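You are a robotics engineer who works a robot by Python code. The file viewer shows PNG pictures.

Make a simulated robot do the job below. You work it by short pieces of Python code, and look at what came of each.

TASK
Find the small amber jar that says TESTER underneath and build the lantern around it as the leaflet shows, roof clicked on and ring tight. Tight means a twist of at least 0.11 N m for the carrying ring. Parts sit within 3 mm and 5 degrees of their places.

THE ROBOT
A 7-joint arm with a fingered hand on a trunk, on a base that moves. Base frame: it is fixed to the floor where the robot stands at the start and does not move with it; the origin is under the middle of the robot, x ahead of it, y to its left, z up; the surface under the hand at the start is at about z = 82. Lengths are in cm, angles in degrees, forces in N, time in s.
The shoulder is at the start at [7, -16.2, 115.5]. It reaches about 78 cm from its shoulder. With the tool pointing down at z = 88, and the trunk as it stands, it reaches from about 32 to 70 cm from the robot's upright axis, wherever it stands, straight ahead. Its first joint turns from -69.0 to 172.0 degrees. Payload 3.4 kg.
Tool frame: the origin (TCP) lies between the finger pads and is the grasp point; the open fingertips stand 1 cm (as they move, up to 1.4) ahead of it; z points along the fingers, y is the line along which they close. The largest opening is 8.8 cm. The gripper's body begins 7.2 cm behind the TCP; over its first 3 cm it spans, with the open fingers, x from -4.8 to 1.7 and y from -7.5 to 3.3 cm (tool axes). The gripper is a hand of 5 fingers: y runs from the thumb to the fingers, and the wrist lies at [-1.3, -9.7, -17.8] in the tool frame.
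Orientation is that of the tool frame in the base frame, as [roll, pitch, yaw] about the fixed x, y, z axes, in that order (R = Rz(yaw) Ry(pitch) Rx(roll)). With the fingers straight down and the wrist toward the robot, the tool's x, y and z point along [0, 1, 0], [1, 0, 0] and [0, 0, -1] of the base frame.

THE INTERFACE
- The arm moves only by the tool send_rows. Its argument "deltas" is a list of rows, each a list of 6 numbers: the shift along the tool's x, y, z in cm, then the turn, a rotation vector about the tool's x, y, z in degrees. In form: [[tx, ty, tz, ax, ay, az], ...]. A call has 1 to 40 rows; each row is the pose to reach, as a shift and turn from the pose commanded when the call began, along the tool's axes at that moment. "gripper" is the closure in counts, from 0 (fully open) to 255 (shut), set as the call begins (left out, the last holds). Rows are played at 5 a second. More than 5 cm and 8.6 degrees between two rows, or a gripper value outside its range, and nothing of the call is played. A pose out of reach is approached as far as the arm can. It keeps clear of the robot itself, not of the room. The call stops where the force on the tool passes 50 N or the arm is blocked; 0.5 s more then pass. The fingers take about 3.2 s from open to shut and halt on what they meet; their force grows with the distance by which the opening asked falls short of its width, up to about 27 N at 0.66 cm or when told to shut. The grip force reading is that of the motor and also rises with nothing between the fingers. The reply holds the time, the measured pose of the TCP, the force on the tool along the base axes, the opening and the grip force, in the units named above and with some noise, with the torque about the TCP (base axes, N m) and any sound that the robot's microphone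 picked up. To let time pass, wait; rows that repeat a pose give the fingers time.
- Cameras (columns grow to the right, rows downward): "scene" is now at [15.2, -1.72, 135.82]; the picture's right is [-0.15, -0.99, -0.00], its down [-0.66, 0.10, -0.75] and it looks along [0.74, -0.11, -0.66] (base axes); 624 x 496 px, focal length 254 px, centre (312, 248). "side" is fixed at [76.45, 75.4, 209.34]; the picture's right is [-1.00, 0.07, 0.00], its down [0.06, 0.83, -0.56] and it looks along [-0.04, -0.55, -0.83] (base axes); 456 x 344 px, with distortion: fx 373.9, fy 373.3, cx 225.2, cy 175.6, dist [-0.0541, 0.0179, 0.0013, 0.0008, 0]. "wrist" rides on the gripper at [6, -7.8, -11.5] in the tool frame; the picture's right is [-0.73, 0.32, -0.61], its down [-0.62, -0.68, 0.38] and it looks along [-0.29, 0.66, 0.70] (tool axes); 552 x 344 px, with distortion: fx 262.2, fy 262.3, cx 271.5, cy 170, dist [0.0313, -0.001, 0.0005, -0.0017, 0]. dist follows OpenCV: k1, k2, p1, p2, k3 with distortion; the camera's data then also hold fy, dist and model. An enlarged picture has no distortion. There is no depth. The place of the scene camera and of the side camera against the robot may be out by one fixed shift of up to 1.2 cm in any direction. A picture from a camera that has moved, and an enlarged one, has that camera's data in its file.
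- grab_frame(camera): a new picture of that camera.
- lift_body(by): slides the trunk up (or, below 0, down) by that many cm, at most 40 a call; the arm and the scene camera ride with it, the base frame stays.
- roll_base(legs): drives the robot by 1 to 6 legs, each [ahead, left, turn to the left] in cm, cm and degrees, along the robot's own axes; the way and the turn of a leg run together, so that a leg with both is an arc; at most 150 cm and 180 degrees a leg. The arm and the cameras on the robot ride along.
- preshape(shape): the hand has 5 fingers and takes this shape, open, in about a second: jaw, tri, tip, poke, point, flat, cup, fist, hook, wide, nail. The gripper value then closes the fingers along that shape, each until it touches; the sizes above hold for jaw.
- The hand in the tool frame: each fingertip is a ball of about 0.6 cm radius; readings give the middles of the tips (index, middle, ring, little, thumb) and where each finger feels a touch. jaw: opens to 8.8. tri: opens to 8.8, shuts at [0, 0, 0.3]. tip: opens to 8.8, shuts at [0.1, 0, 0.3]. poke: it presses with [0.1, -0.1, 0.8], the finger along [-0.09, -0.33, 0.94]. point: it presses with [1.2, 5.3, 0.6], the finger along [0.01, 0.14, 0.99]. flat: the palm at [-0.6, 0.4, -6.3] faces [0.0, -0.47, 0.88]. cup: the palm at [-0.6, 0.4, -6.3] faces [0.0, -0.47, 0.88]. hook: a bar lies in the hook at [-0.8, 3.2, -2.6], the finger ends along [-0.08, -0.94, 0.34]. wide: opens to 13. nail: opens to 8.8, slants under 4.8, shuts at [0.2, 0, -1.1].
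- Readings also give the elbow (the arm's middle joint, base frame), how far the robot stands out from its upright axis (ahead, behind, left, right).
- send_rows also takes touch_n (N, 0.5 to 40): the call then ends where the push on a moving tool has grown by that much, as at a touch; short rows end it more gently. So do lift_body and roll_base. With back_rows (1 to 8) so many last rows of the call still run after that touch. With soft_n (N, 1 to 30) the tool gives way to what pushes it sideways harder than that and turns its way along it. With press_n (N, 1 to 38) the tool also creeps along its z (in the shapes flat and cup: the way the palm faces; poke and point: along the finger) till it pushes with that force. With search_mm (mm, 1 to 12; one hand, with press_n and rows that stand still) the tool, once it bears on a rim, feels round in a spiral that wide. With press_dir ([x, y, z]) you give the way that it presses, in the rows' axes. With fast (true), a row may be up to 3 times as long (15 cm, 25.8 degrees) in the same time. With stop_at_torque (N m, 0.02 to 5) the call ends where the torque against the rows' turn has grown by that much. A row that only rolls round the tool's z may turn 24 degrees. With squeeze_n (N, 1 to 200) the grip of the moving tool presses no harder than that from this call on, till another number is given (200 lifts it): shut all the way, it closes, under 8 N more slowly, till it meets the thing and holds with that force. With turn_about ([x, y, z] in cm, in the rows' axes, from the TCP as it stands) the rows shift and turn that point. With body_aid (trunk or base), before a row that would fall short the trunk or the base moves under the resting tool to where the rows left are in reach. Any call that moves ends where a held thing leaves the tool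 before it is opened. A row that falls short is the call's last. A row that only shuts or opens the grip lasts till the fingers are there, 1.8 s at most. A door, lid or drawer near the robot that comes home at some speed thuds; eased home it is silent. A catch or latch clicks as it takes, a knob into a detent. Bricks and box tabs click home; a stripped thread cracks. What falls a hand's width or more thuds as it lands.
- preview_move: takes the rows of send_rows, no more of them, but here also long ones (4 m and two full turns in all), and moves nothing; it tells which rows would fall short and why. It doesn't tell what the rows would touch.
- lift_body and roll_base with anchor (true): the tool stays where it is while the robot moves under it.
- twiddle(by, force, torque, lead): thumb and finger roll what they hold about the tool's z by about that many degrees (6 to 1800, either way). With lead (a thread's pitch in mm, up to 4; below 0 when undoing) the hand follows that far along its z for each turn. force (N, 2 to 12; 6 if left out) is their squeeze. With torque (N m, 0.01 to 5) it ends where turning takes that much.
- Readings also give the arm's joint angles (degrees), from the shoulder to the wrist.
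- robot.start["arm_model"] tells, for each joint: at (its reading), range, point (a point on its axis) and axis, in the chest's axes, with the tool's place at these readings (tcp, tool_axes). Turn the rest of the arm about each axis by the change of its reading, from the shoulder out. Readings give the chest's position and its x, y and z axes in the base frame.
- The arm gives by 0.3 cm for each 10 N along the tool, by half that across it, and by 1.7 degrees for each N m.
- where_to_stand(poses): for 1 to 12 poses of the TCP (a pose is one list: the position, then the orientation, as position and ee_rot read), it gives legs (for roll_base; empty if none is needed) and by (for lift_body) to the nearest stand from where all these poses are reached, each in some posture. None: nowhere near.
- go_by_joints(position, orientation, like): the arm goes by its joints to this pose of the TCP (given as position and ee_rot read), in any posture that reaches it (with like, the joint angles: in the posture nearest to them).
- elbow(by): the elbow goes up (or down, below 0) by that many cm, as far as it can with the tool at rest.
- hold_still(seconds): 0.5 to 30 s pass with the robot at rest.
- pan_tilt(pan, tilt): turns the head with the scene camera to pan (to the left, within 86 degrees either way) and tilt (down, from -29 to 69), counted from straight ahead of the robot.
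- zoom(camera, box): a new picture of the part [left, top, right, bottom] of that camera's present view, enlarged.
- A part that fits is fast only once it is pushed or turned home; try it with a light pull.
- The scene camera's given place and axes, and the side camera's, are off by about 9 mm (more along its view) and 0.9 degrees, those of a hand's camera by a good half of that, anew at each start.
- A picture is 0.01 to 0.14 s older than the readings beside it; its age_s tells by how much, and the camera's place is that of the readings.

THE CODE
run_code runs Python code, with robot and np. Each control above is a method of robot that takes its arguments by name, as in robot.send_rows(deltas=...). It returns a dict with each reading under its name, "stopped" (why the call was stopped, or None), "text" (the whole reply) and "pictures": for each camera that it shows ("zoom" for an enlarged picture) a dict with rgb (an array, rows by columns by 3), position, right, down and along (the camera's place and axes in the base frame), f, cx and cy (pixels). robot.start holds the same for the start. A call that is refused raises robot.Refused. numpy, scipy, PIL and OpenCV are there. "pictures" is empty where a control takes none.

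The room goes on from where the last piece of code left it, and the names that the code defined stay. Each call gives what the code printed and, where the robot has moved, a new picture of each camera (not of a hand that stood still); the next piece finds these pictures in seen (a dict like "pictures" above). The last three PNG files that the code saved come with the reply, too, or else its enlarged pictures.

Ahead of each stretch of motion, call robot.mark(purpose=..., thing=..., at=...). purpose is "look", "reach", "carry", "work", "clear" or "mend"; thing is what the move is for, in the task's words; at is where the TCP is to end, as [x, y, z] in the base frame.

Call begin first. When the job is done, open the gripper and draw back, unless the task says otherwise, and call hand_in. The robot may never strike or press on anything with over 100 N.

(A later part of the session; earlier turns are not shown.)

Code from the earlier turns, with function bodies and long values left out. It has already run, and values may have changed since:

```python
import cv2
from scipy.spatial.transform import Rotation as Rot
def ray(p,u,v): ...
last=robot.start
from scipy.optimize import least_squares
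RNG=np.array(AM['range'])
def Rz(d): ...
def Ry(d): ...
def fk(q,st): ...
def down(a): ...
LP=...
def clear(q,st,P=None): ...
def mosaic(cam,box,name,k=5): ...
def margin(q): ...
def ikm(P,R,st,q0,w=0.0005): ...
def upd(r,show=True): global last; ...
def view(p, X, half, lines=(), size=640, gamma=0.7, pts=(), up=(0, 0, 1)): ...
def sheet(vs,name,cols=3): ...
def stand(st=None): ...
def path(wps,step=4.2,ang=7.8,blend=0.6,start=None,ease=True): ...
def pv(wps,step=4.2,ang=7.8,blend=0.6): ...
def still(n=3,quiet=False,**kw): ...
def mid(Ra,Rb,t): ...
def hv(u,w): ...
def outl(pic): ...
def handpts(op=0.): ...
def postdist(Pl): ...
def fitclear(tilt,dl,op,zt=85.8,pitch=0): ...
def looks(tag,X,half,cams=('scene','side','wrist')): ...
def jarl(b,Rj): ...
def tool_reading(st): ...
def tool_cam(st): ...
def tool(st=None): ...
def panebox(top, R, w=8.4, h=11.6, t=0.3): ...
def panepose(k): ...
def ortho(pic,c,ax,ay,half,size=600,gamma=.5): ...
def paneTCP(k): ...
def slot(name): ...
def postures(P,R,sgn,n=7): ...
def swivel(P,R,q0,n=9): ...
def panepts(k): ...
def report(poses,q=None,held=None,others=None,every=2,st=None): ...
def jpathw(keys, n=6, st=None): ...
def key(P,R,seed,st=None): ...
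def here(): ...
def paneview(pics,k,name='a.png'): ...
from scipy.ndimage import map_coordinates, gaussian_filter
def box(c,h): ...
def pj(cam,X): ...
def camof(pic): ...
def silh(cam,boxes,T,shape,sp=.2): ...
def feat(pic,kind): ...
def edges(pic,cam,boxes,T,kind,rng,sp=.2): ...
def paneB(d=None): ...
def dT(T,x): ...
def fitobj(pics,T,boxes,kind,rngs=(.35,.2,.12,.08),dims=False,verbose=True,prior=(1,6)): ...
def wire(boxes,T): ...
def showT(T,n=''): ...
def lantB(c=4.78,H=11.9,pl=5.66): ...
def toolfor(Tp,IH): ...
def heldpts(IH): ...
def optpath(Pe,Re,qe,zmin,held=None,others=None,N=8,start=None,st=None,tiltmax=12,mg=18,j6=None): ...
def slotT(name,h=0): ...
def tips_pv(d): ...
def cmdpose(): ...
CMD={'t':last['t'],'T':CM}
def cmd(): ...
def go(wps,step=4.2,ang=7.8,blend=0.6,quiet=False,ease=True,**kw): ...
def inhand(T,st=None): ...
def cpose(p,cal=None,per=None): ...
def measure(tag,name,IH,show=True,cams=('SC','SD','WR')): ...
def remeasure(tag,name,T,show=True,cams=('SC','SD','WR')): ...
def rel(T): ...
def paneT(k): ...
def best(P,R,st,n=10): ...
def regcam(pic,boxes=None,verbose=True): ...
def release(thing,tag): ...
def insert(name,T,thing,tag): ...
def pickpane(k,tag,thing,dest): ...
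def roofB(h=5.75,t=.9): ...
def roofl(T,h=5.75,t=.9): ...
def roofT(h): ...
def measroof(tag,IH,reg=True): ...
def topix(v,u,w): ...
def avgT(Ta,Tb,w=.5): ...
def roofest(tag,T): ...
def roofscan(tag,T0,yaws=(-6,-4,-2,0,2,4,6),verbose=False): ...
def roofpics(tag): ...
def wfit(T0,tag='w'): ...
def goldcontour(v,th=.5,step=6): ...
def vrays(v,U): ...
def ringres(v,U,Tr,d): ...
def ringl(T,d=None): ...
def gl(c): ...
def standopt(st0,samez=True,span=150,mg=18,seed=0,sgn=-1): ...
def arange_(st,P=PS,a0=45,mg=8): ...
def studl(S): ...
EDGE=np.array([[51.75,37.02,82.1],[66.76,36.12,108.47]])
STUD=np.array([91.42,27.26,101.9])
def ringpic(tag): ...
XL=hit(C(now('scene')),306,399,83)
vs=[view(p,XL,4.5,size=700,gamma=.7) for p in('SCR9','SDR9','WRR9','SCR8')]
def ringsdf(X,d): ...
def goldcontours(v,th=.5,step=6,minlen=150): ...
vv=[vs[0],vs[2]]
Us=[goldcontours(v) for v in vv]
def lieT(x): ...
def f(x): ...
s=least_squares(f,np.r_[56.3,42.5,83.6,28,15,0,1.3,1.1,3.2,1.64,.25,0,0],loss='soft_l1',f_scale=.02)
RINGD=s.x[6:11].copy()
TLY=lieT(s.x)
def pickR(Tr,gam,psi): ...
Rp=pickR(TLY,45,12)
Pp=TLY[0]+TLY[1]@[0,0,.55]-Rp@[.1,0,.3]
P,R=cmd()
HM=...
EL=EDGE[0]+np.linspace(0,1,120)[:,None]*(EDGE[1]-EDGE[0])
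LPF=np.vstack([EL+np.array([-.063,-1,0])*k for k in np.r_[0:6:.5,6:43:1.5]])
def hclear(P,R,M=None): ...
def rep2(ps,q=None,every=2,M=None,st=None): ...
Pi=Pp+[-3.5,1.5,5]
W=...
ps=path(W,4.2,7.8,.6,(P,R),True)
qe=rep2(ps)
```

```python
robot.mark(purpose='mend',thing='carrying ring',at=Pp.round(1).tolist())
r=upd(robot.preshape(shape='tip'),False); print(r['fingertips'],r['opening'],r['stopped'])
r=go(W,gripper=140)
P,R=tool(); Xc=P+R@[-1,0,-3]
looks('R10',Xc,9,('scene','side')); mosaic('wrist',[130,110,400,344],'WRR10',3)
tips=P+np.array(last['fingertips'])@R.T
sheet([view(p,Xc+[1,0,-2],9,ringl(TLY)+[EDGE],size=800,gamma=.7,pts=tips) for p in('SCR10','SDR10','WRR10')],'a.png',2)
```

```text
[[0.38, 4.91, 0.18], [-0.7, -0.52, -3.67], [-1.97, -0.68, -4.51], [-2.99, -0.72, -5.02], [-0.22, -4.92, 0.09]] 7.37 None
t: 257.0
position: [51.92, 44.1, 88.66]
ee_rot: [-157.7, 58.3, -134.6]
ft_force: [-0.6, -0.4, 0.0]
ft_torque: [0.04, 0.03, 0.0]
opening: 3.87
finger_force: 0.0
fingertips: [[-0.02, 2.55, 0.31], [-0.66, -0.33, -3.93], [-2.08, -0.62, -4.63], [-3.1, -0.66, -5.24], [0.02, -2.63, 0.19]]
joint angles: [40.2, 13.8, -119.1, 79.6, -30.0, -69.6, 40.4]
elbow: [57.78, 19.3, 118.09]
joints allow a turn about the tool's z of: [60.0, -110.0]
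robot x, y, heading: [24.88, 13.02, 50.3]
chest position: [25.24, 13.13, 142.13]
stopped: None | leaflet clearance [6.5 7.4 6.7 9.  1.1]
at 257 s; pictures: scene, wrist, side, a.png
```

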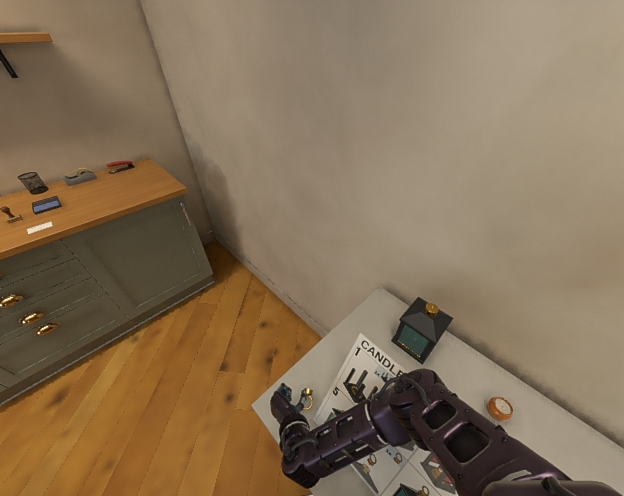

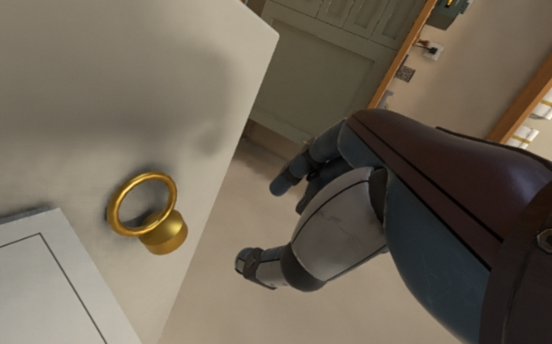

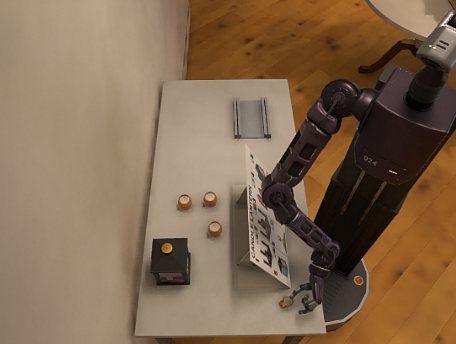

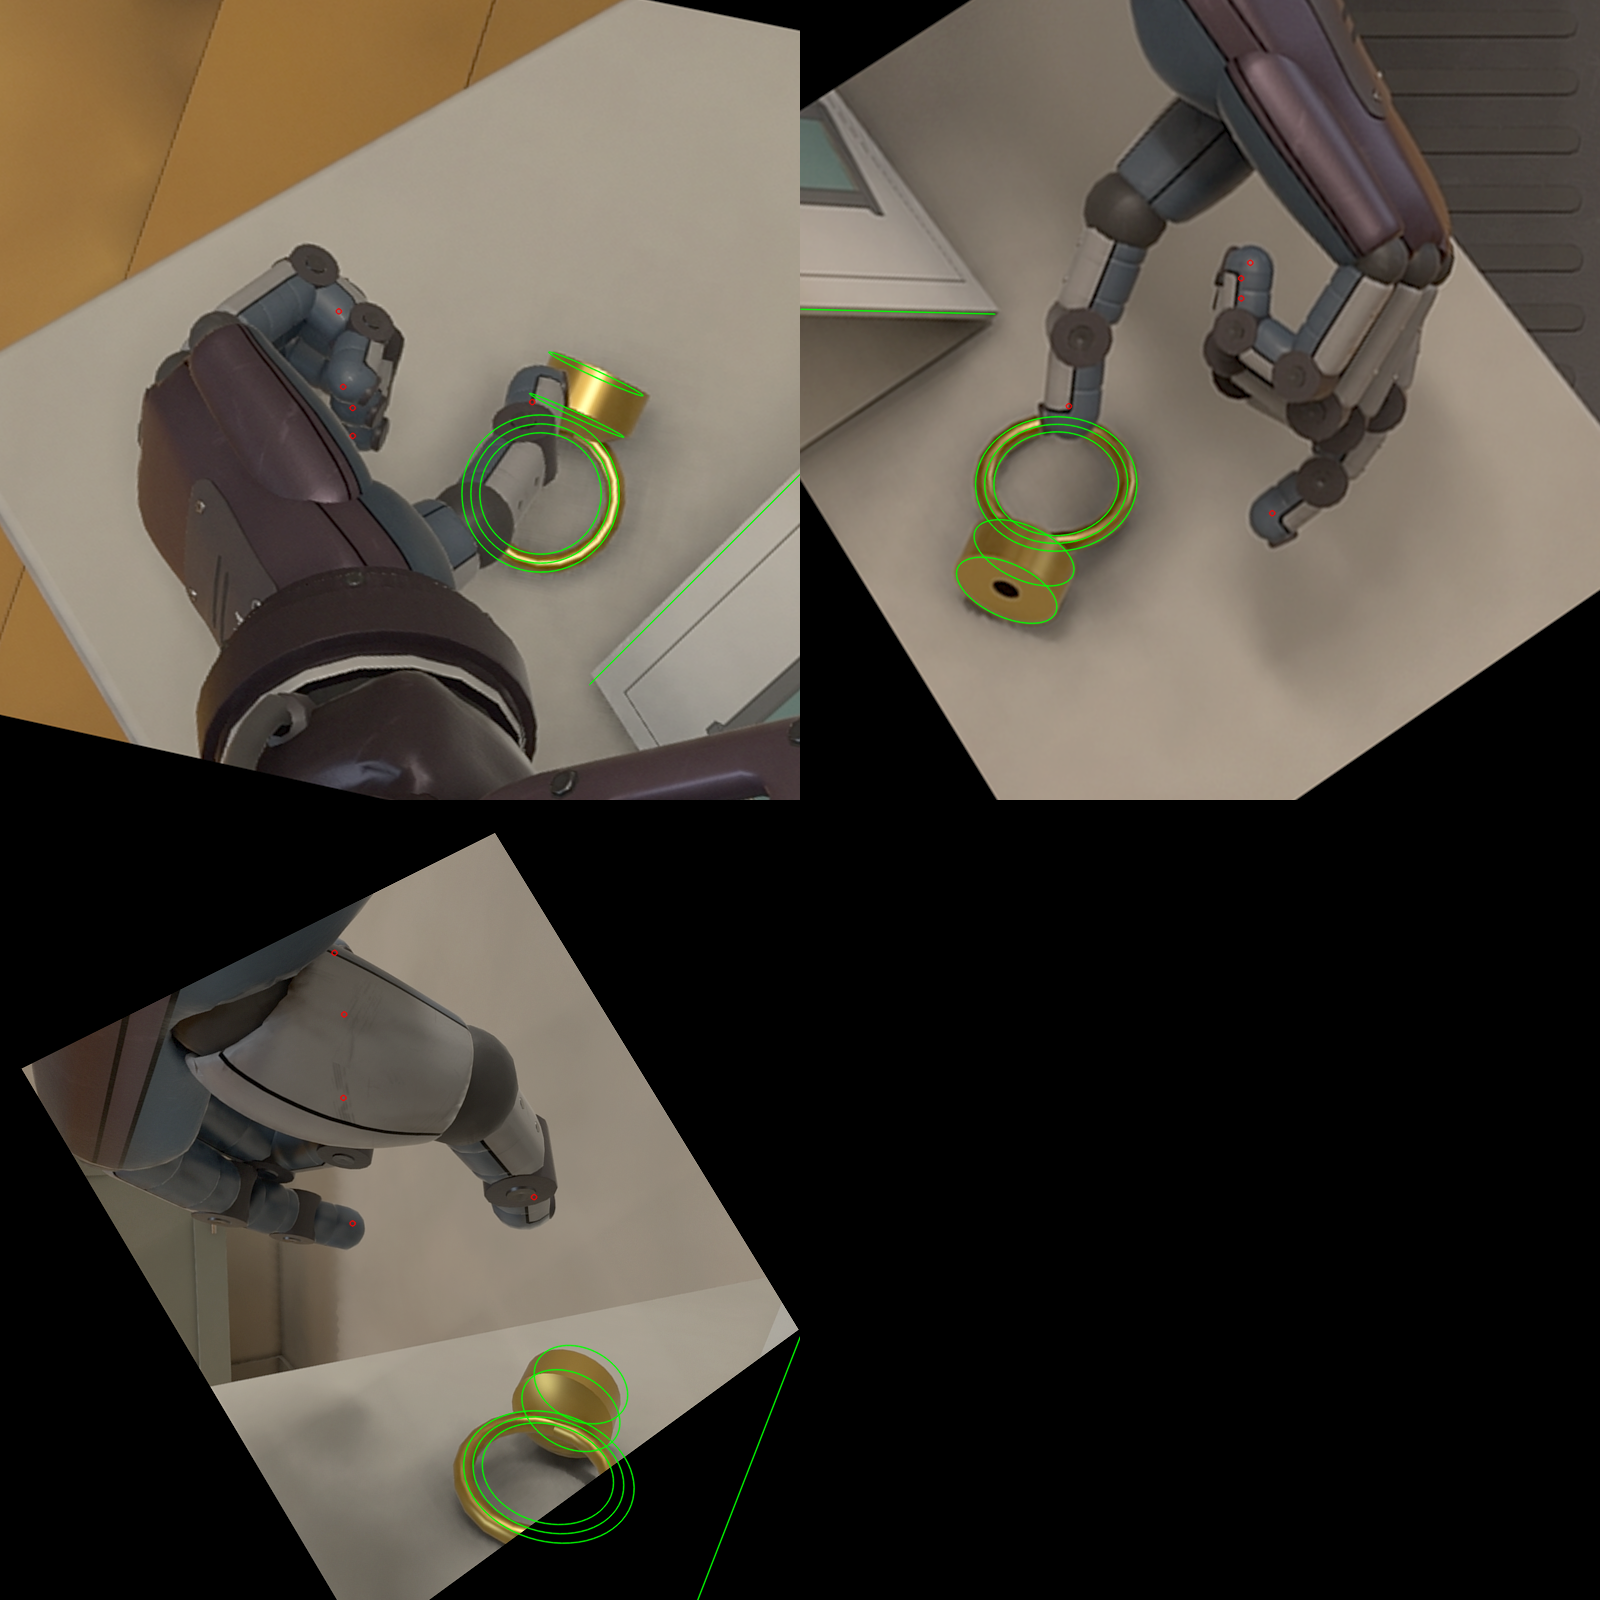

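```python
v=view('SDR10',Xc+[1,0,-2],9,size=800)
def ontool(v,u,w,x):
    o,d=ray(v,u,w); o=R.T@(o-P); d=R.T@d; return o+d*(x-o[0])/d[0]
for nm,u,w,x in[('MCP',325,208,.2),('IP',281,338,.1),('thumb ball',271,408,0),('index ball',472,515,0),('index DIP',522,483,.1),('index PIP',583,408,.4),('mid DIP',432,372,-.8),('mid PIP',540,432,-1),('little PIP',500,374,-3.7),('little DIP',434,330,-3.3),('little MCP',580,263,-3.8),('thumb meta',375,150,.2)]:
    print(nm,ontool(v,u,w,x))
mosaic('wrist',[90,150,210,275],'WRR11',5)
def fitring(pics,T0,half=3.6,prior=(.3,8),verbose=True,shift=None):
    c=T0[0]+T0[1]@[0,0,2.4]; vv=[view(p,c,half,size=640) for p in pics]; Us=[goldcontours(v,minlen=80) for v in vv]
    mk=lambda x:(c+x[:3]-Rot.from_rotvec(np.radians(x[3:6])).as_matrix()@T0[1]@[0,0,2.4],Rot.from_rotvec(np.radians(x[3:6])).as_matrix()@T0[1])
    def f(x): return np.concatenate([ringres(v,U,mk(x),RINGD) for v,U in zip(vv,Us)]+[.01*x[:3]/prior[0],.01*x[3:]/prior[1]])
    x=np.zeros(6)
    for fs in(.15,.05,.02): s=least_squares(f,x,loss='cauchy',f_scale=fs,x_scale=[.1,.1,.1,3,3,3]); x=s.x
    if verbose: print('fit',x.round(2),'n',len(s.fun),'mad',np.median(np.abs(s.fun)).round(3))
    return mk(x)
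Tw=fitring(['WRR11'],TLY); print(Tw[0]+Tw[1]@[0,0,.55],TLY[0]+TLY[1]@[0,0,.55])
sheet([view('WRR11',XL,4,ringl(Tw),size=700)],'a.png')
```

```text
MCP [ 0.2  -3.5  -4.41]
IP [ 0.1  -3.06 -1.32]
thumb ball [ 0.   -2.56  0.21]
index ball [0.   2.58 0.36]
index DIP [ 0.1   3.26 -0.79]
index PIP [ 0.4   3.72 -2.9 ]
mid DIP [-0.8   0.24 -2.36]
mid PIP [-1.    2.98 -2.28]
little PIP [-3.7   1.38 -3.64]
little DIP [-3.3  -0.31 -3.78]
little MCP [-3.8   1.81 -6.65]
thumb meta [ 0.2  -3.09 -6.09]
fit [-0.24  0.07 -0.11 -0.5  -0.68 -0.12] n 304 mad 0.014
[55.42 42.74 83.38] [55.66 42.67 83.48]
at 257 s; pictures: a.png
```

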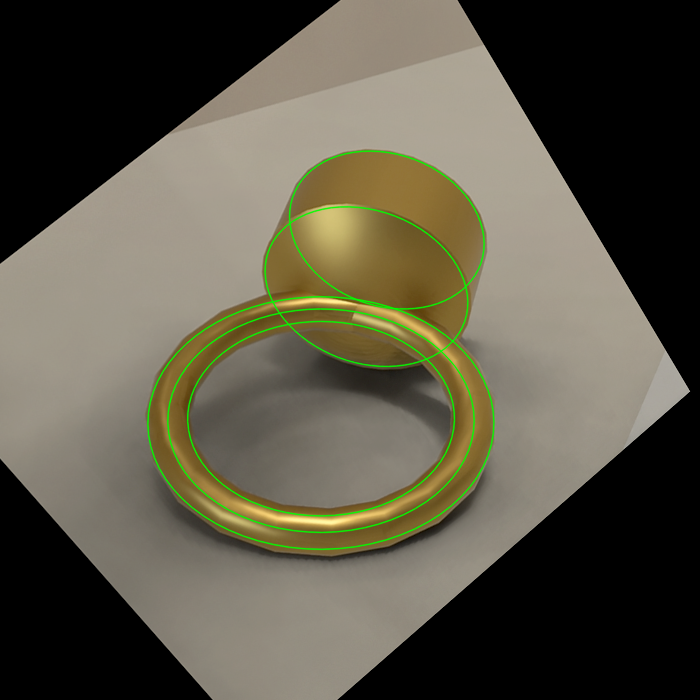

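```python
RINGD=np.array([1.28,1.1,3.2,1.68,.24])
HM=np.array([[0,2.58,.33,.6],[0.1,3.26,-.8,.75],[0.4,3.7,-2.9,.85],[0.9,2.8,-5.8,1.2],[0,-2.6,.2,.7],[0.1,-3.06,-1.3,.85],[0.2,-3.5,-4.4,.95],[.3,-3.1,-6,1.4],[.2,-2.8,-8,1.7],
 [-.8,.24,-2.36,.75],[-1,2.9,-2.3,.85],[-2.3,2,-2.7,.85],[-3.7,1.4,-3.6,.8],[-3.7,1.8,-6.5,1.1],[-3.4,-1,-9,1.5],[-3.2,-3,-10.5,1.7],[-1.3,-5.5,-12.5,3.6],[-1.3,-9.7,-17.8,4.5],[6.3,-8.6,-12.3,2.6],[3.5,-8,-13.5,1.2],[.15,-3.3,-2.9,.8]])
Rp=pickR(TLY,45,9); u_=TLY[1][:,2]; n_=np.cross(Rp[:,1],u_); n_*=np.sign(n_[2])
NC=np.array([55.56,42.72,83.43]); Pp=NC-.08*n_-Rp@[0,-.04,.27]
W=[(Pp+[-1.1,0.3,2],Rp),(Pp,Rp)]
rep2(path(W,1,5,.5,cmd(),False))
r=go(W,step=.5,ang=2,touch_n=2.5)
def showgrip(tag,Tr,half=4.5):
    P,R=tool(); c=Tr[0]+Tr[1]@[0,0,1.5]
    looks(tag,c,half*1.3); tips=P+np.array(last['fingertips'])[[0,4]]@R.T
    sheet([view(k+tag,c,half,ringl(Tr)+[(tips,(255,0,0))],size=650,gamma=.7,pts=tips) for k in('SC','SD','WR')],'a.png',3)
showgrip('R12',(NC-.55*u_,TLY[1]))
```

```text
0 [52.5 43.9 88. ] [  38   15 -116   78  -34  -67   41] e0.0 m13 arm [6.1 7. ] leaf 3.9(5) table 4.7(0)
2 [53.5 43.3 86.6] [  34   17 -112   73  -40  -62   43] e0.0 m18 arm [5.7 6.6] leaf 2.7(5) table 3.4(0)
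4 [54.5 42.9 85.1] [  32   17 -110   68  -44  -58   46] e0.0 m22 arm [5.7 6.6] leaf 1.5(20) table 1.9(0)
6 [55.3 42.7 83.5] [  31   15 -110   62  -47  -56   51] e0.0 m25 arm [6.1 6. ] leaf 0.4(6) table 0.3(0)
t: 260.6
position: [55.33, 42.68, 83.54]
ee_rot: [-162.7, 59.2, -138.5]
ft_force: [0.1, -0.6, 0.6]
ft_torque: [0.01, 0.02, 0.03]
opening: 3.87
finger_force: 0.0
fingertips: [[-0.02, 2.55, 0.31], [-0.66, -0.33, -3.93], [-2.08, -0.62, -4.63], [-3.1, -0.66, -5.24], [0.02, -2.63, 0.19]]
joint angles: [33.1, 13.9, -115.8, 61.6, -43.5, -57.9, 53.7]
elbow: [55.8, 17.21, 115.84]
joints allow a turn about the tool's z of: [40.0, -110.0]
robot x, y, heading: [24.88, 13.02, 50.3]
chest position: [25.17, 12.98, 142.17]
stopped: None | leaflet clearance [ 6.4  6.1  0.8  3.1 -0.9]
at 261 s; pictures: scene, wrist, side, a.png
```

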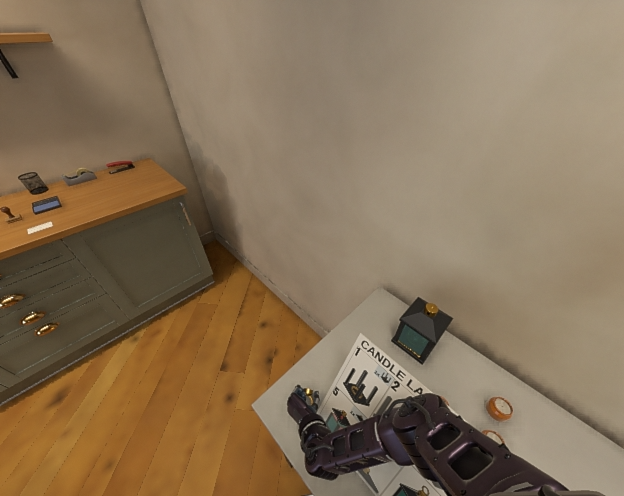

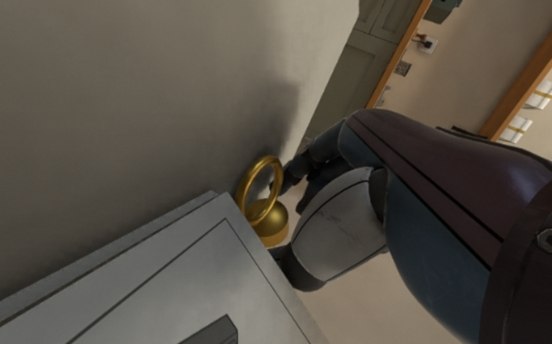

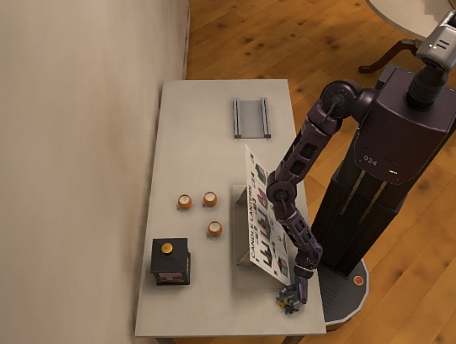

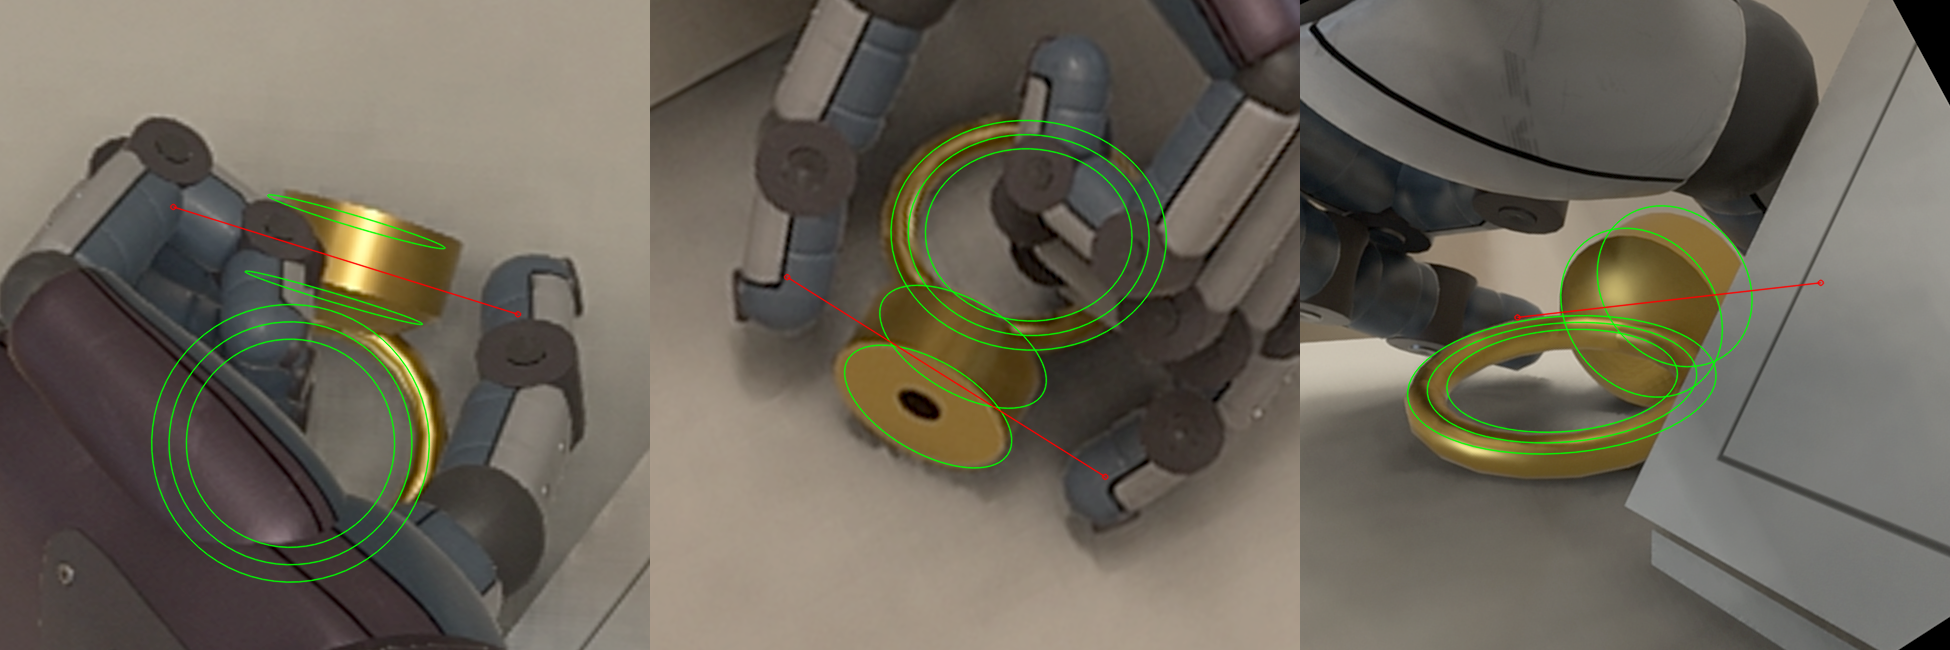

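```python
r=still(6,gripper=255,squeeze_n=8); CMD['t']=last['t']
showgrip('R13',(NC-.55*u_,TLY[1]))
```

```text
t: 262.9
position: [55.33, 42.69, 83.54]
ee_rot: [-162.7, 59.2, -138.4]
ft_force: [0.3, -0.7, -0.7]
mean force: [0.06, 0.07, -0.1]
ft_torque: [-0.01, -0.01, 0.0]
opening: 2.19
finger_force: 8.1
fingertips: [[0.04, 1.58, 0.36], [-0.82, -0.19, -4.88], [-2.14, -0.6, -5.4], [-3.06, -0.57, -5.8], [0.01, -1.67, 0.22]]
touch: [[0.03, 1.23, 0.3], -, -, -, [0.07, -1.26, 0.27]]
joint angles: [33.1, 13.9, -115.8, 61.6, -43.5, -57.9, 53.7]
elbow: [55.8, 17.21, 115.84]
joints allow a turn about the tool's z of: [40.0, -110.0]
robot x, y, heading: [24.88, 13.02, 50.3]
chest position: [25.18, 12.98, 142.17]
stopped: None | leaflet clearance [ 6.4  6.1  0.8  3.1 -0.9]
at 263 s; pictures: scene, wrist, side, a.png
```

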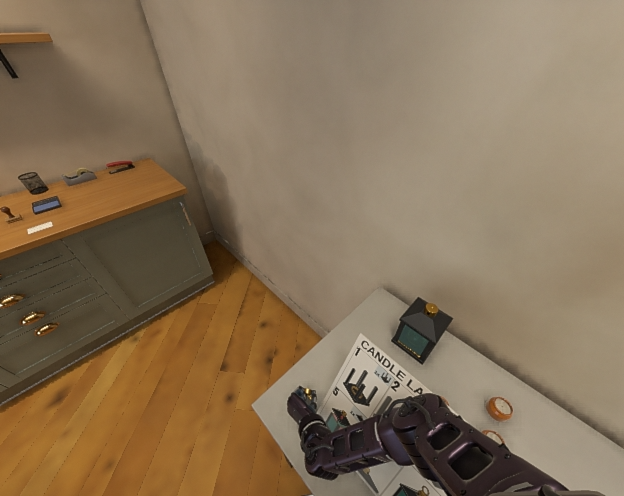

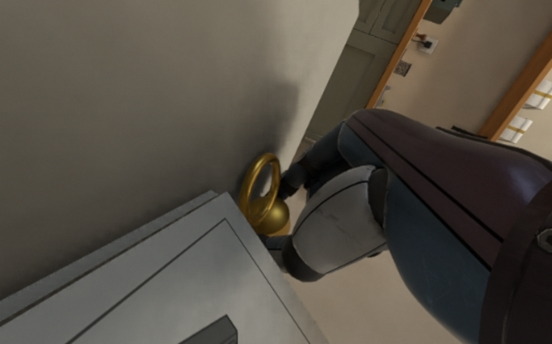

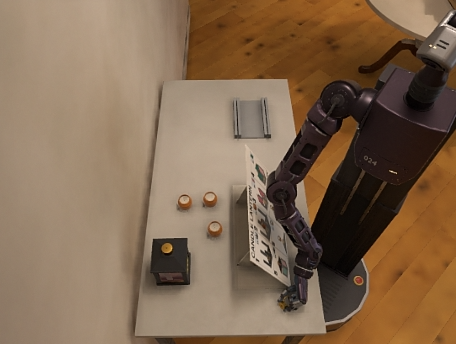

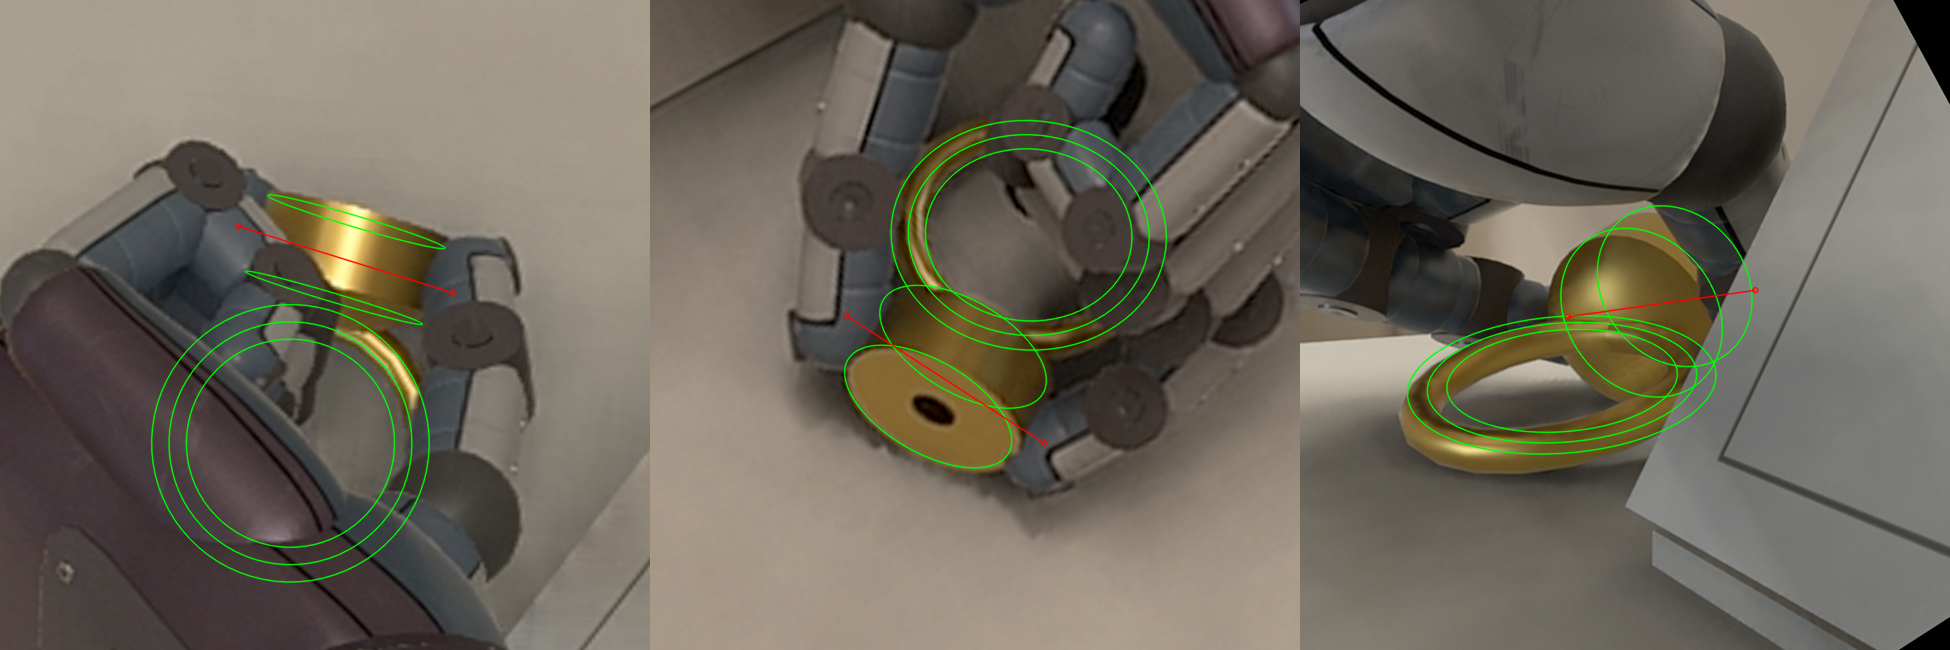

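```python
P,R=cmd()
r=go([(P+[-1.0,0.6,1.5],R)],step=.5)
P2,R2=tool(); Tg=(NC-.55*u_+P2-P,TLY[1])
mosaic('wrist',[215,130,325,260],'WRR14',5)
Tg=fitring(['WRR14'],Tg,prior=(.15,8))
def ihshow(Tr):
    P,R=tool(); c=R.T@(Tr[0]+Tr[1]@[0,0,.55]-P); M=R.T@Tr[1]
    print('in hand: nut mid',c.round(2),'axis',M[:,2].round(3).tolist(),'gamma %.1f'%np.degrees(np.arctan2(M[0,2],-M[2,2])),'loop dir',M[:,0].round(2))
ihshow(Tg); showgrip('R15',Tg)
```

```text
t: 264.4
position: [54.41, 43.4, 84.98]
ee_rot: [-163.1, 59.2, -138.4]
ft_force: [0.3, -0.3, -0.9]
ft_torque: [-0.01, -0.03, -0.03]
opening: 2.19
finger_force: 8.3
fingertips: [[0.04, 1.58, 0.36], [-0.82, -0.19, -4.88], [-2.06, -0.49, -5.48], [-3.07, -0.53, -5.88], [0.01, -1.67, 0.22]]
touch: [[0.03, 1.2, 0.33], -, -, -, [0.17, -1.28, 0.3]]
joint angles: [34.3, 14.8, -115.0, 67.1, -41.5, -59.8, 49.3]
elbow: [56.33, 17.37, 116.32]
joints allow a turn about the tool's z of: [50.0, -110.0]
robot x, y, heading: [24.88, 13.02, 50.3]
chest position: [25.18, 12.99, 142.17]
stopped: None | leaflet clearance [ 6.1  7.   2.5  4.6 -0.7]
fit [ -0.09   0.08  -0.35  -2.51 -10.19   0.81] n 265 mad 0.008
in hand: nut mid [0.08 0.19 0.15] axis [0.796, -0.032, -0.604] gamma 52.8 loop dir [-0.06  0.99 -0.13]
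at 264 s; pictures: scene, wrist, side, a.png
```

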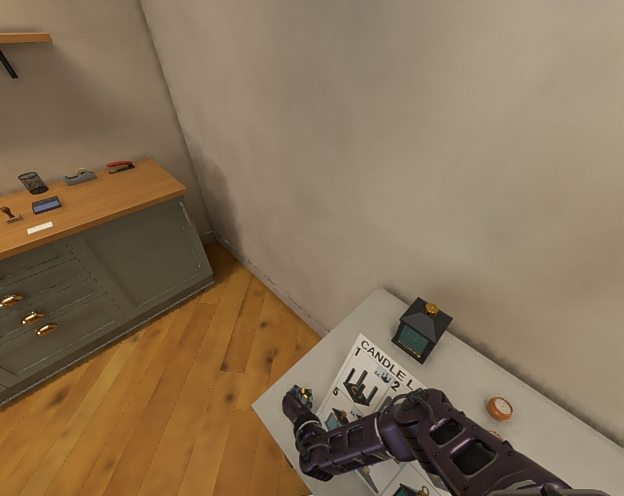

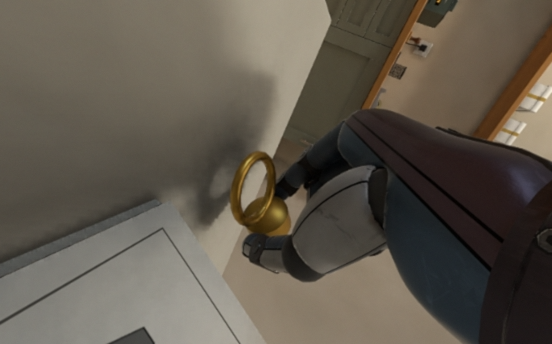

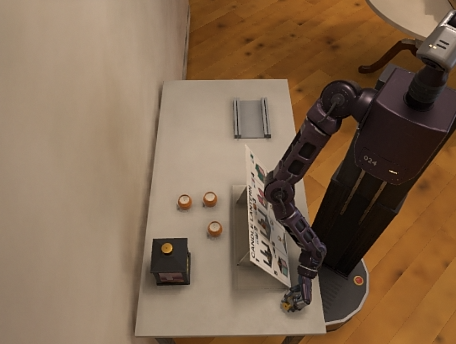

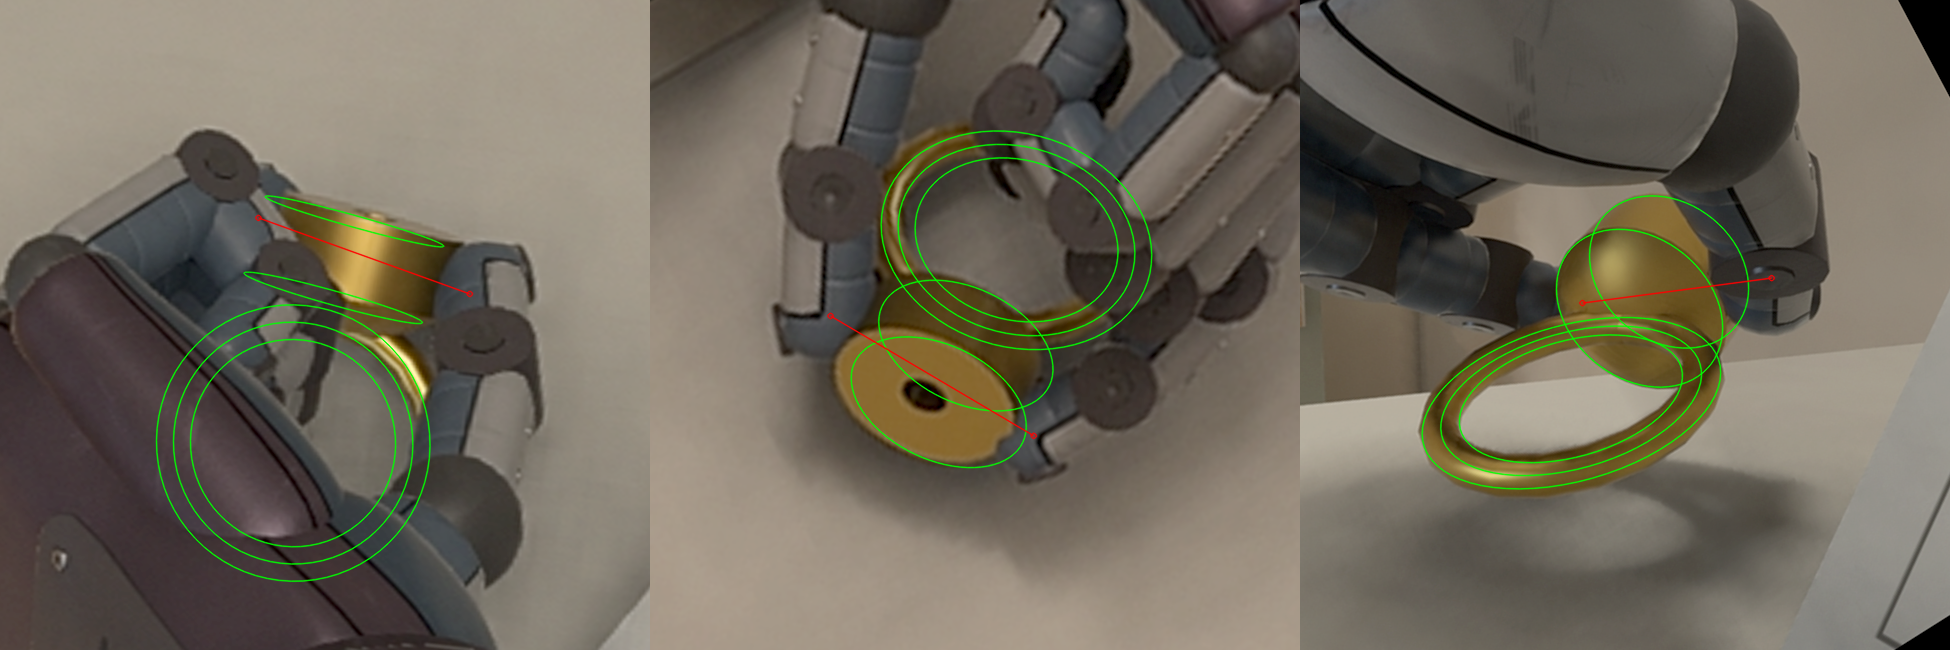

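```python
r=upd(robot.hold_still(seconds=0.5),False); CMD['t']=last['t']; print(r['t'],r['touch'],r.get('mean force'),r['finger_force'])
mosaic('wrist',[205,130,325,260],'WRR16',5)
Tg=fitring(['WRR16'],Tg,prior=(.15,8)); ihshow(Tg)
sheet([view('WRR16',Tg[0]+Tg[1]@[0,0,2],4,ringl(Tg),size=600)],'a.png')
```

```text
264.9 [[-0.01, 1.29, 0.33], None, None, None, [0.19, -1.28, 0.27]] [-0.04, -0.45, -0.45] 7.5
fit [-0.01 -0.03 -0.03  0.11 -0.35 -0.02] n 269 mad 0.007
in hand: nut mid [0.07 0.19 0.15] axis [0.8, -0.031, -0.599] gamma 53.2 loop dir [-0.06  0.99 -0.13]
at 265 s; pictures: scene, wrist, side, a.png
```

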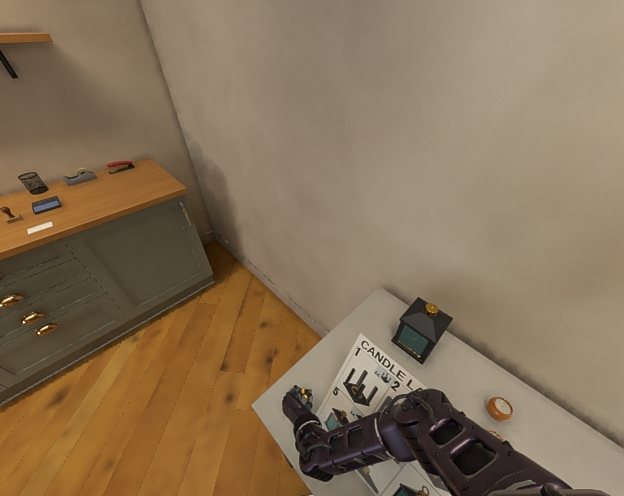

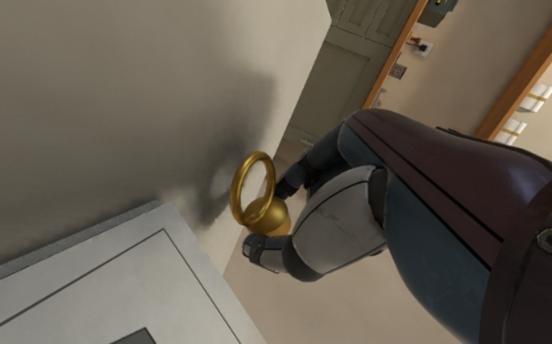

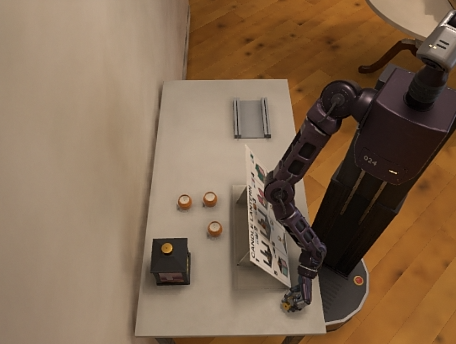

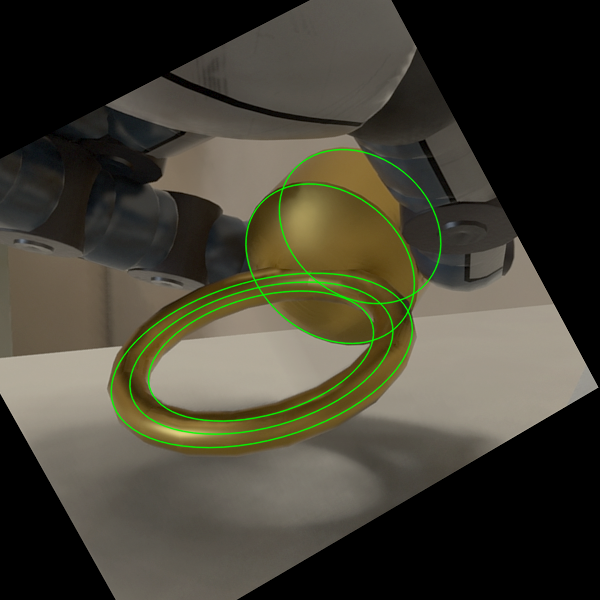

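```python
HM2=np.array([[0,1.6,.33,.6],[0.1,2.4,-.7,.75],[0.4,3.1,-2.8,.85],[0.9,2.8,-5.8,1.2],[0,-1.65,.2,.7],[0.1,-2.3,-1.2,.85],[0.2,-3.1,-4.2,.95],[.3,-2.9,-6,1.4],[.2,-2.8,-8,1.7],
 [-.8,-.3,-3.2,.75],[-1,2.2,-2.2,.85],[-2.3,1.5,-2.8,.85],[-3.7,.8,-3.8,.8],[-3.7,1.8,-6.5,1.1],[-3.4,-1,-9,1.5],[-3.2,-3,-10.5,1.7],[-1.3,-5.5,-12.5,3.6],[-1.3,-9.7,-17.8,4.5],[6.3,-8.6,-12.3,2.6],[3.5,-8,-13.5,1.2],[.15,-2.7,-2.7,.8],[2.1,0,-1.35,2.0]])
def upR(h,be=54): return down(h-57.6)@Ry(be)
PSt=STUD+[0,0,.6]
for z in(142.2,134):
  st_=stand()[:3]+(z,); print(z)
  for h in(100,85,70,55,40,25,10,-5,-20): print(h,best(PSt,upR(h),st_,6),hclear(PSt,upR(h),HM2))
```

```text
142.2
100 [None, None] leaf 21.9(18) table 18.9(12)
85 [(8, [55, 51, -120, 28, 46, 51, 120], np.float64(13.7)), (9, [32, 47, -32, 29, 140, -50, -36], np.float64(10.5))] leaf 19.4(18) table 18.9(12)
70 [(37, [54, 62, -108, 57, 66, 27, 94], np.float64(13.3)), (24, [15, 53, -28, 57, 140, -20, -20], np.float64(8.8))] leaf 15.8(17) table 18.9(12)
55 [(44, [51, 65, -103, 71, 120, 25, 44], np.float64(10.7)), None] leaf 11.6(17) table 18.9(12)
40 [(11, [57, 63, -111, 80, 153, 41, 24], np.float64(7.6)), None] leaf 8.1(17) table 18.9(12)
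25 [(2, [13, 52, -38, 84, 162, 49, -19], np.float64(4.4)), None] leaf 5.5(17) table 18.9(12)
10 [(12, [9, 31, -11, 82, 152, 59, -37], np.float64(0.6)), (14, [14, 42, -32, 82, -20, -65, 158], np.float64(2.5))] leaf 3.9(17) table 18.9(12)
-5 [(19, [15, 11, 8, 76, 132, 62, -44], np.float64(-0.8)), (7, [16, 27, -17, 76, -32, -74, 152], np.float64(0.5))] leaf 3.5(17) table 18.9(12)
-20 [(19, [26, -2, 25, 65, 109, 62, -37], np.float64(-0.2)), (12, [24, 4, 14, 65, -62, -69, 146], np.float64(-0.2))] leaf 4.1(17) table 18.9(12)
134
100 [(2, [64, 53, -119, 22, 24, 67, 132], np.float64(10.7)), (3, [48, 52, -48, 23, 142, -68, -35], np.float64(8.3))] leaf 21.9(18) table 18.9(12)
85 [(25, [74, 67, -122, 58, 34, 36, 122], np.float64(14.6)), (24, [25, 63, -35, 58, 140, -38, -18], np.float64(7.3))] leaf 19.4(18) table 18.9(12)
70 [(42, [64, 75, -105, 75, 61, 14, 95], np.float64(12.7)), (24, [18, 70, -40, 75, 140, -10, -2], np.float64(9.2))] leaf 15.8(17) table 18.9(12)
55 [(24, [77, 75, -121, 88, 140, 23, 27], np.float64(10.6)), None] leaf 11.6(17) table 18.9(12)
40 [(1, [91, 69, -142, 96, 163, 44, 21], np.float64(7.6)), None] leaf 8.1(17) table 18.9(12)
25 [None, None] leaf 5.5(17) table 18.9(12)
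10 [(12, [11, 10, 18, 98, 152, 59, -77], np.float64(-4.0)), (5, [16, 50, -29, 98, -10, -76, 151], np.float64(0.4))] leaf 3.9(17) table 18.9(12)
-5 [(19, [19, -1, 23, 92, 130, 62, -69], np.float64(-3.4)), (13, [17, 6, 15, 92, -45, -68, 117], np.float64(-3.7))] leaf 3.5(17) table 18.9(12)
-20 [(15, [29, -7, 29, 82, 110, 66, -56], np.float64(-2.7)), (12, [27, -4, 25, 82, -67, -69, 125], np.float64(-2.9))] leaf 4.1(17) table 18.9(12)
at 265 s; pictures: none, as the robot has not moved
```

```python
from scipy.sparse import lil_matrix
from scipy.spatial import cKDTree
KL=cKDTree(LPF)
def hdist(P,R,M): X=P+M[:,:3]@R.T; return (KL.query(X)[0]-M[:,3]).min()
def optpath2(Pe,Re,qe,M,N=9,j6=None,cl=5,x0=None,mg=18):
    q0=np.array(last['joint angles']); P0,R0=cmd(); st=stand(); off=P0-fk(q0,st)[0]; j6=j6 or {}
    def node(q,i):
        P,R,pts=fk(q,st); P=P+off*(1-i/N); m=np.minimum(q-RNG[:,0],RNG[:,1]-q)
        out=[.25*np.maximum(mg-m,0),[.5*(q[5]-j6[i]) if i in j6 else 0]]
        if i==N: out+=[10*(P-Pe),300*Rot.from_matrix(R@Re.T).as_rotvec()]
        else:
            c=clear(q,st,LP[::2])
            out+=[[2*max(cl+(i>1)-hdist(P,R,M),0),2*max(7-c[0],0),2*max(7-c[1],0),2*max(P[1]-45,0),2*max(47-P[0],0),2*max(Pe[2]+2-P[2],0)*(i>=N-2)]]
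        return P,R,np.concatenate(out)
    def f(x):
        Q=np.vstack([q0,x.reshape(N,7)]); out=[]; Pp,Rp=P0,R0
        for i in range(1,N+1):
            P,R,o=node(Q[i],i); out+=[o,.1*(Q[i]-Q[i-1]),.25*(P-Pp),8*Rot.from_matrix(R@Rp.T).as_rotvec()]; Pp,Rp=P,R
        return np.concatenate(out)
    if x0 is None: x0=np.array([q0+(np.array(qe)-q0)*t+np.array([25,0,0,30,0,0,0])*np.sin(np.pi*t) for t in np.linspace(0,1,N+1)[1:]]).ravel()
    n=len(f(x0))//N; S=lil_matrix((n*N,7*N))
    for i in range(N): S[n*i:n*i+n,max(0,7*i-7):7*i+7]=1
    s=least_squares(f,x0,jac_sparsity=S,max_nfev=150)
    Q=s.x.reshape(N,7); W=[node(Q[i],i+1)[:2] for i in range(N-1)]+[(Pe,Re)]
    print('cost',round(s.cost,1))
    for q,w in zip(Q,W): print(q.round(),w[0].round(1))
    return W,Q
Pe=STUD+[0,0,2.2]; Re=upR(78)
W,Q=optpath2(Pe,Re,[55,58,-112,48,55,38,105],HM2)
ps=path(W,3.5,7.8,.6,cmd(),True); qe=rep2(ps,M=HM2)
rep2(path([(PSt,Re),(PSt,upR(25))],1,6,.1,ps[-1],False),qe,M=HM2); pv(W+[(PSt,Re),(PSt,upR(25))])
```

```text
cost 59.5
[  45.   18. -118.   83.  -26.  -63.   55.] [54.1 45.1 89.4]
[  52.   27. -114.   97.  -16.  -61.   61.] [55.9 45.1 94.3]
[  59.   37. -109.  106.   -7.  -55.   68.] [59.3 45.1 99.5]
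[  65.   46. -105.  111.    4.  -47.   74.] [ 63.5  45.2 105.1]
[  67.   53. -101.   99.   11.  -29.   81.] [ 72.6  45.1 106.8]
[ 64.  58. -99.  89.  16. -13.  89.] [ 78.4  41.8 106.3]
[ 61.  62. -97.  77.  21.   3.  98.] [ 83.7  37.7 106.1]
[ 57.  64. -97.  65.  28.  17. 107.] [ 88.3  32.9 106. ]
[ 50.  62. -97.  51.  34.  31. 116.] [ 91.4  27.3 104.1]
0 [54.3 43.7 86. ] [  35   17 -112   72  -39  -59   48] e0.0 m21 arm [5.8 6.6] leaf 2.9(6) table 1.0(21)
2 [54.5 45.  90.3] [  39   23 -105   86  -28  -59   47] e0.0 m22 arm [5.4 5.9] leaf 5.3(5) table 5.7(21)
4 [56.4 45.1 94.9] [ 42  31 -98  99 -17 -57  49] e0.0 m24 arm [6.9 6.1] leaf 5.9(5) table 10.8(21)
6 [59.7 45.1 99.9] [ 47  39 -92 107  -5 -53  54] e0.0 m27 arm [10.3  7.3] leaf 5.9(5) table 16.4(21)
8 [ 64.   45.2 104.7] [ 51  47 -87 110   7 -47  60] e0.0 m33 arm [13.9  8.1] leaf 5.1(16) table 21.4(4)
10 [ 70.5  45.  106.4] [ 53  52 -83 102  16 -35  64] e0.0 m41 arm [16.1  7.6] leaf 4.6(7) table 23.1(4)
12 [ 76.4  42.9 106.5] [ 53  57 -82  93  26 -21  67] e0.0 m51 arm [17.5  9.1] leaf 6.2(18) table 23.2(4)
14 [ 81.6  39.3 106.2] [ 58  61 -92  82  40  -5  71] e0.0 m55 arm [19.5 12. ] leaf 9.2(18) table 22.9(4)
16 [ 86.3  34.9 106. ] [  65   63 -107   71   44   13   88] e0.0 m40 arm [21.  15.1] leaf 13.6(18) table 22.9(4)
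18 [ 90.   29.8 105. ] [  61   63 -111   58   46   28  103] e0.0 m35 arm [19.9 15.8] leaf 17.3(18) table 21.9(12)
20 [ 91.4  27.3 104.1] [  58   61 -113   51   48   34  110] e0.0 m30 arm [18.7 15.3] leaf 18.5(17) table 20.5(12)
0 [ 91.4  27.3 103.2] [  56   59 -112   48   49   36  110] e0.0 m27 arm [17.7 14.6] leaf 18.4(17) table 19.6(12)
2 [ 91.4  27.3 102.5] [  51   62 -103   56   61   26   97] e0.0 m36 arm [17.6 13.3] leaf 16.0(17) table 18.9(12)
4 [ 91.4  27.3 102.5] [ 46  65 -94  68 103  20  55] e0.0 m48 arm [17.6 11.3] leaf 12.7(17) table 18.9(12)
6 [ 91.4  27.3 102.5] [  51   65 -101   76  139   31   28] e0.0 m24 arm [18.3  9.2] leaf 9.8(17) table 18.9(12)
8 [ 91.4  27.3 102.5] [  52   63 -103   81  157   44   18] e0.0 m6 arm [18.2  6.8] leaf 7.4(17) table 18.9(12)
10 [ 91.4  27.3 102.5] [ 17  54 -45  84 163  50 -14] e0.0 m1 arm [9.8 4.6] leaf 5.5(17) table 18.9(12)
28 rows: every row is in reach
fingertips at the last pose, as now bent (base frame): [[92.8, 26.5, 102.3], [88.8, 23.6, 104.8], [87.9, 22.6, 104.1], [87.3, 21.9, 103.5], [90.0, 28.2, 102.4]]
at 265 s; pictures: scene, wrist, side
```

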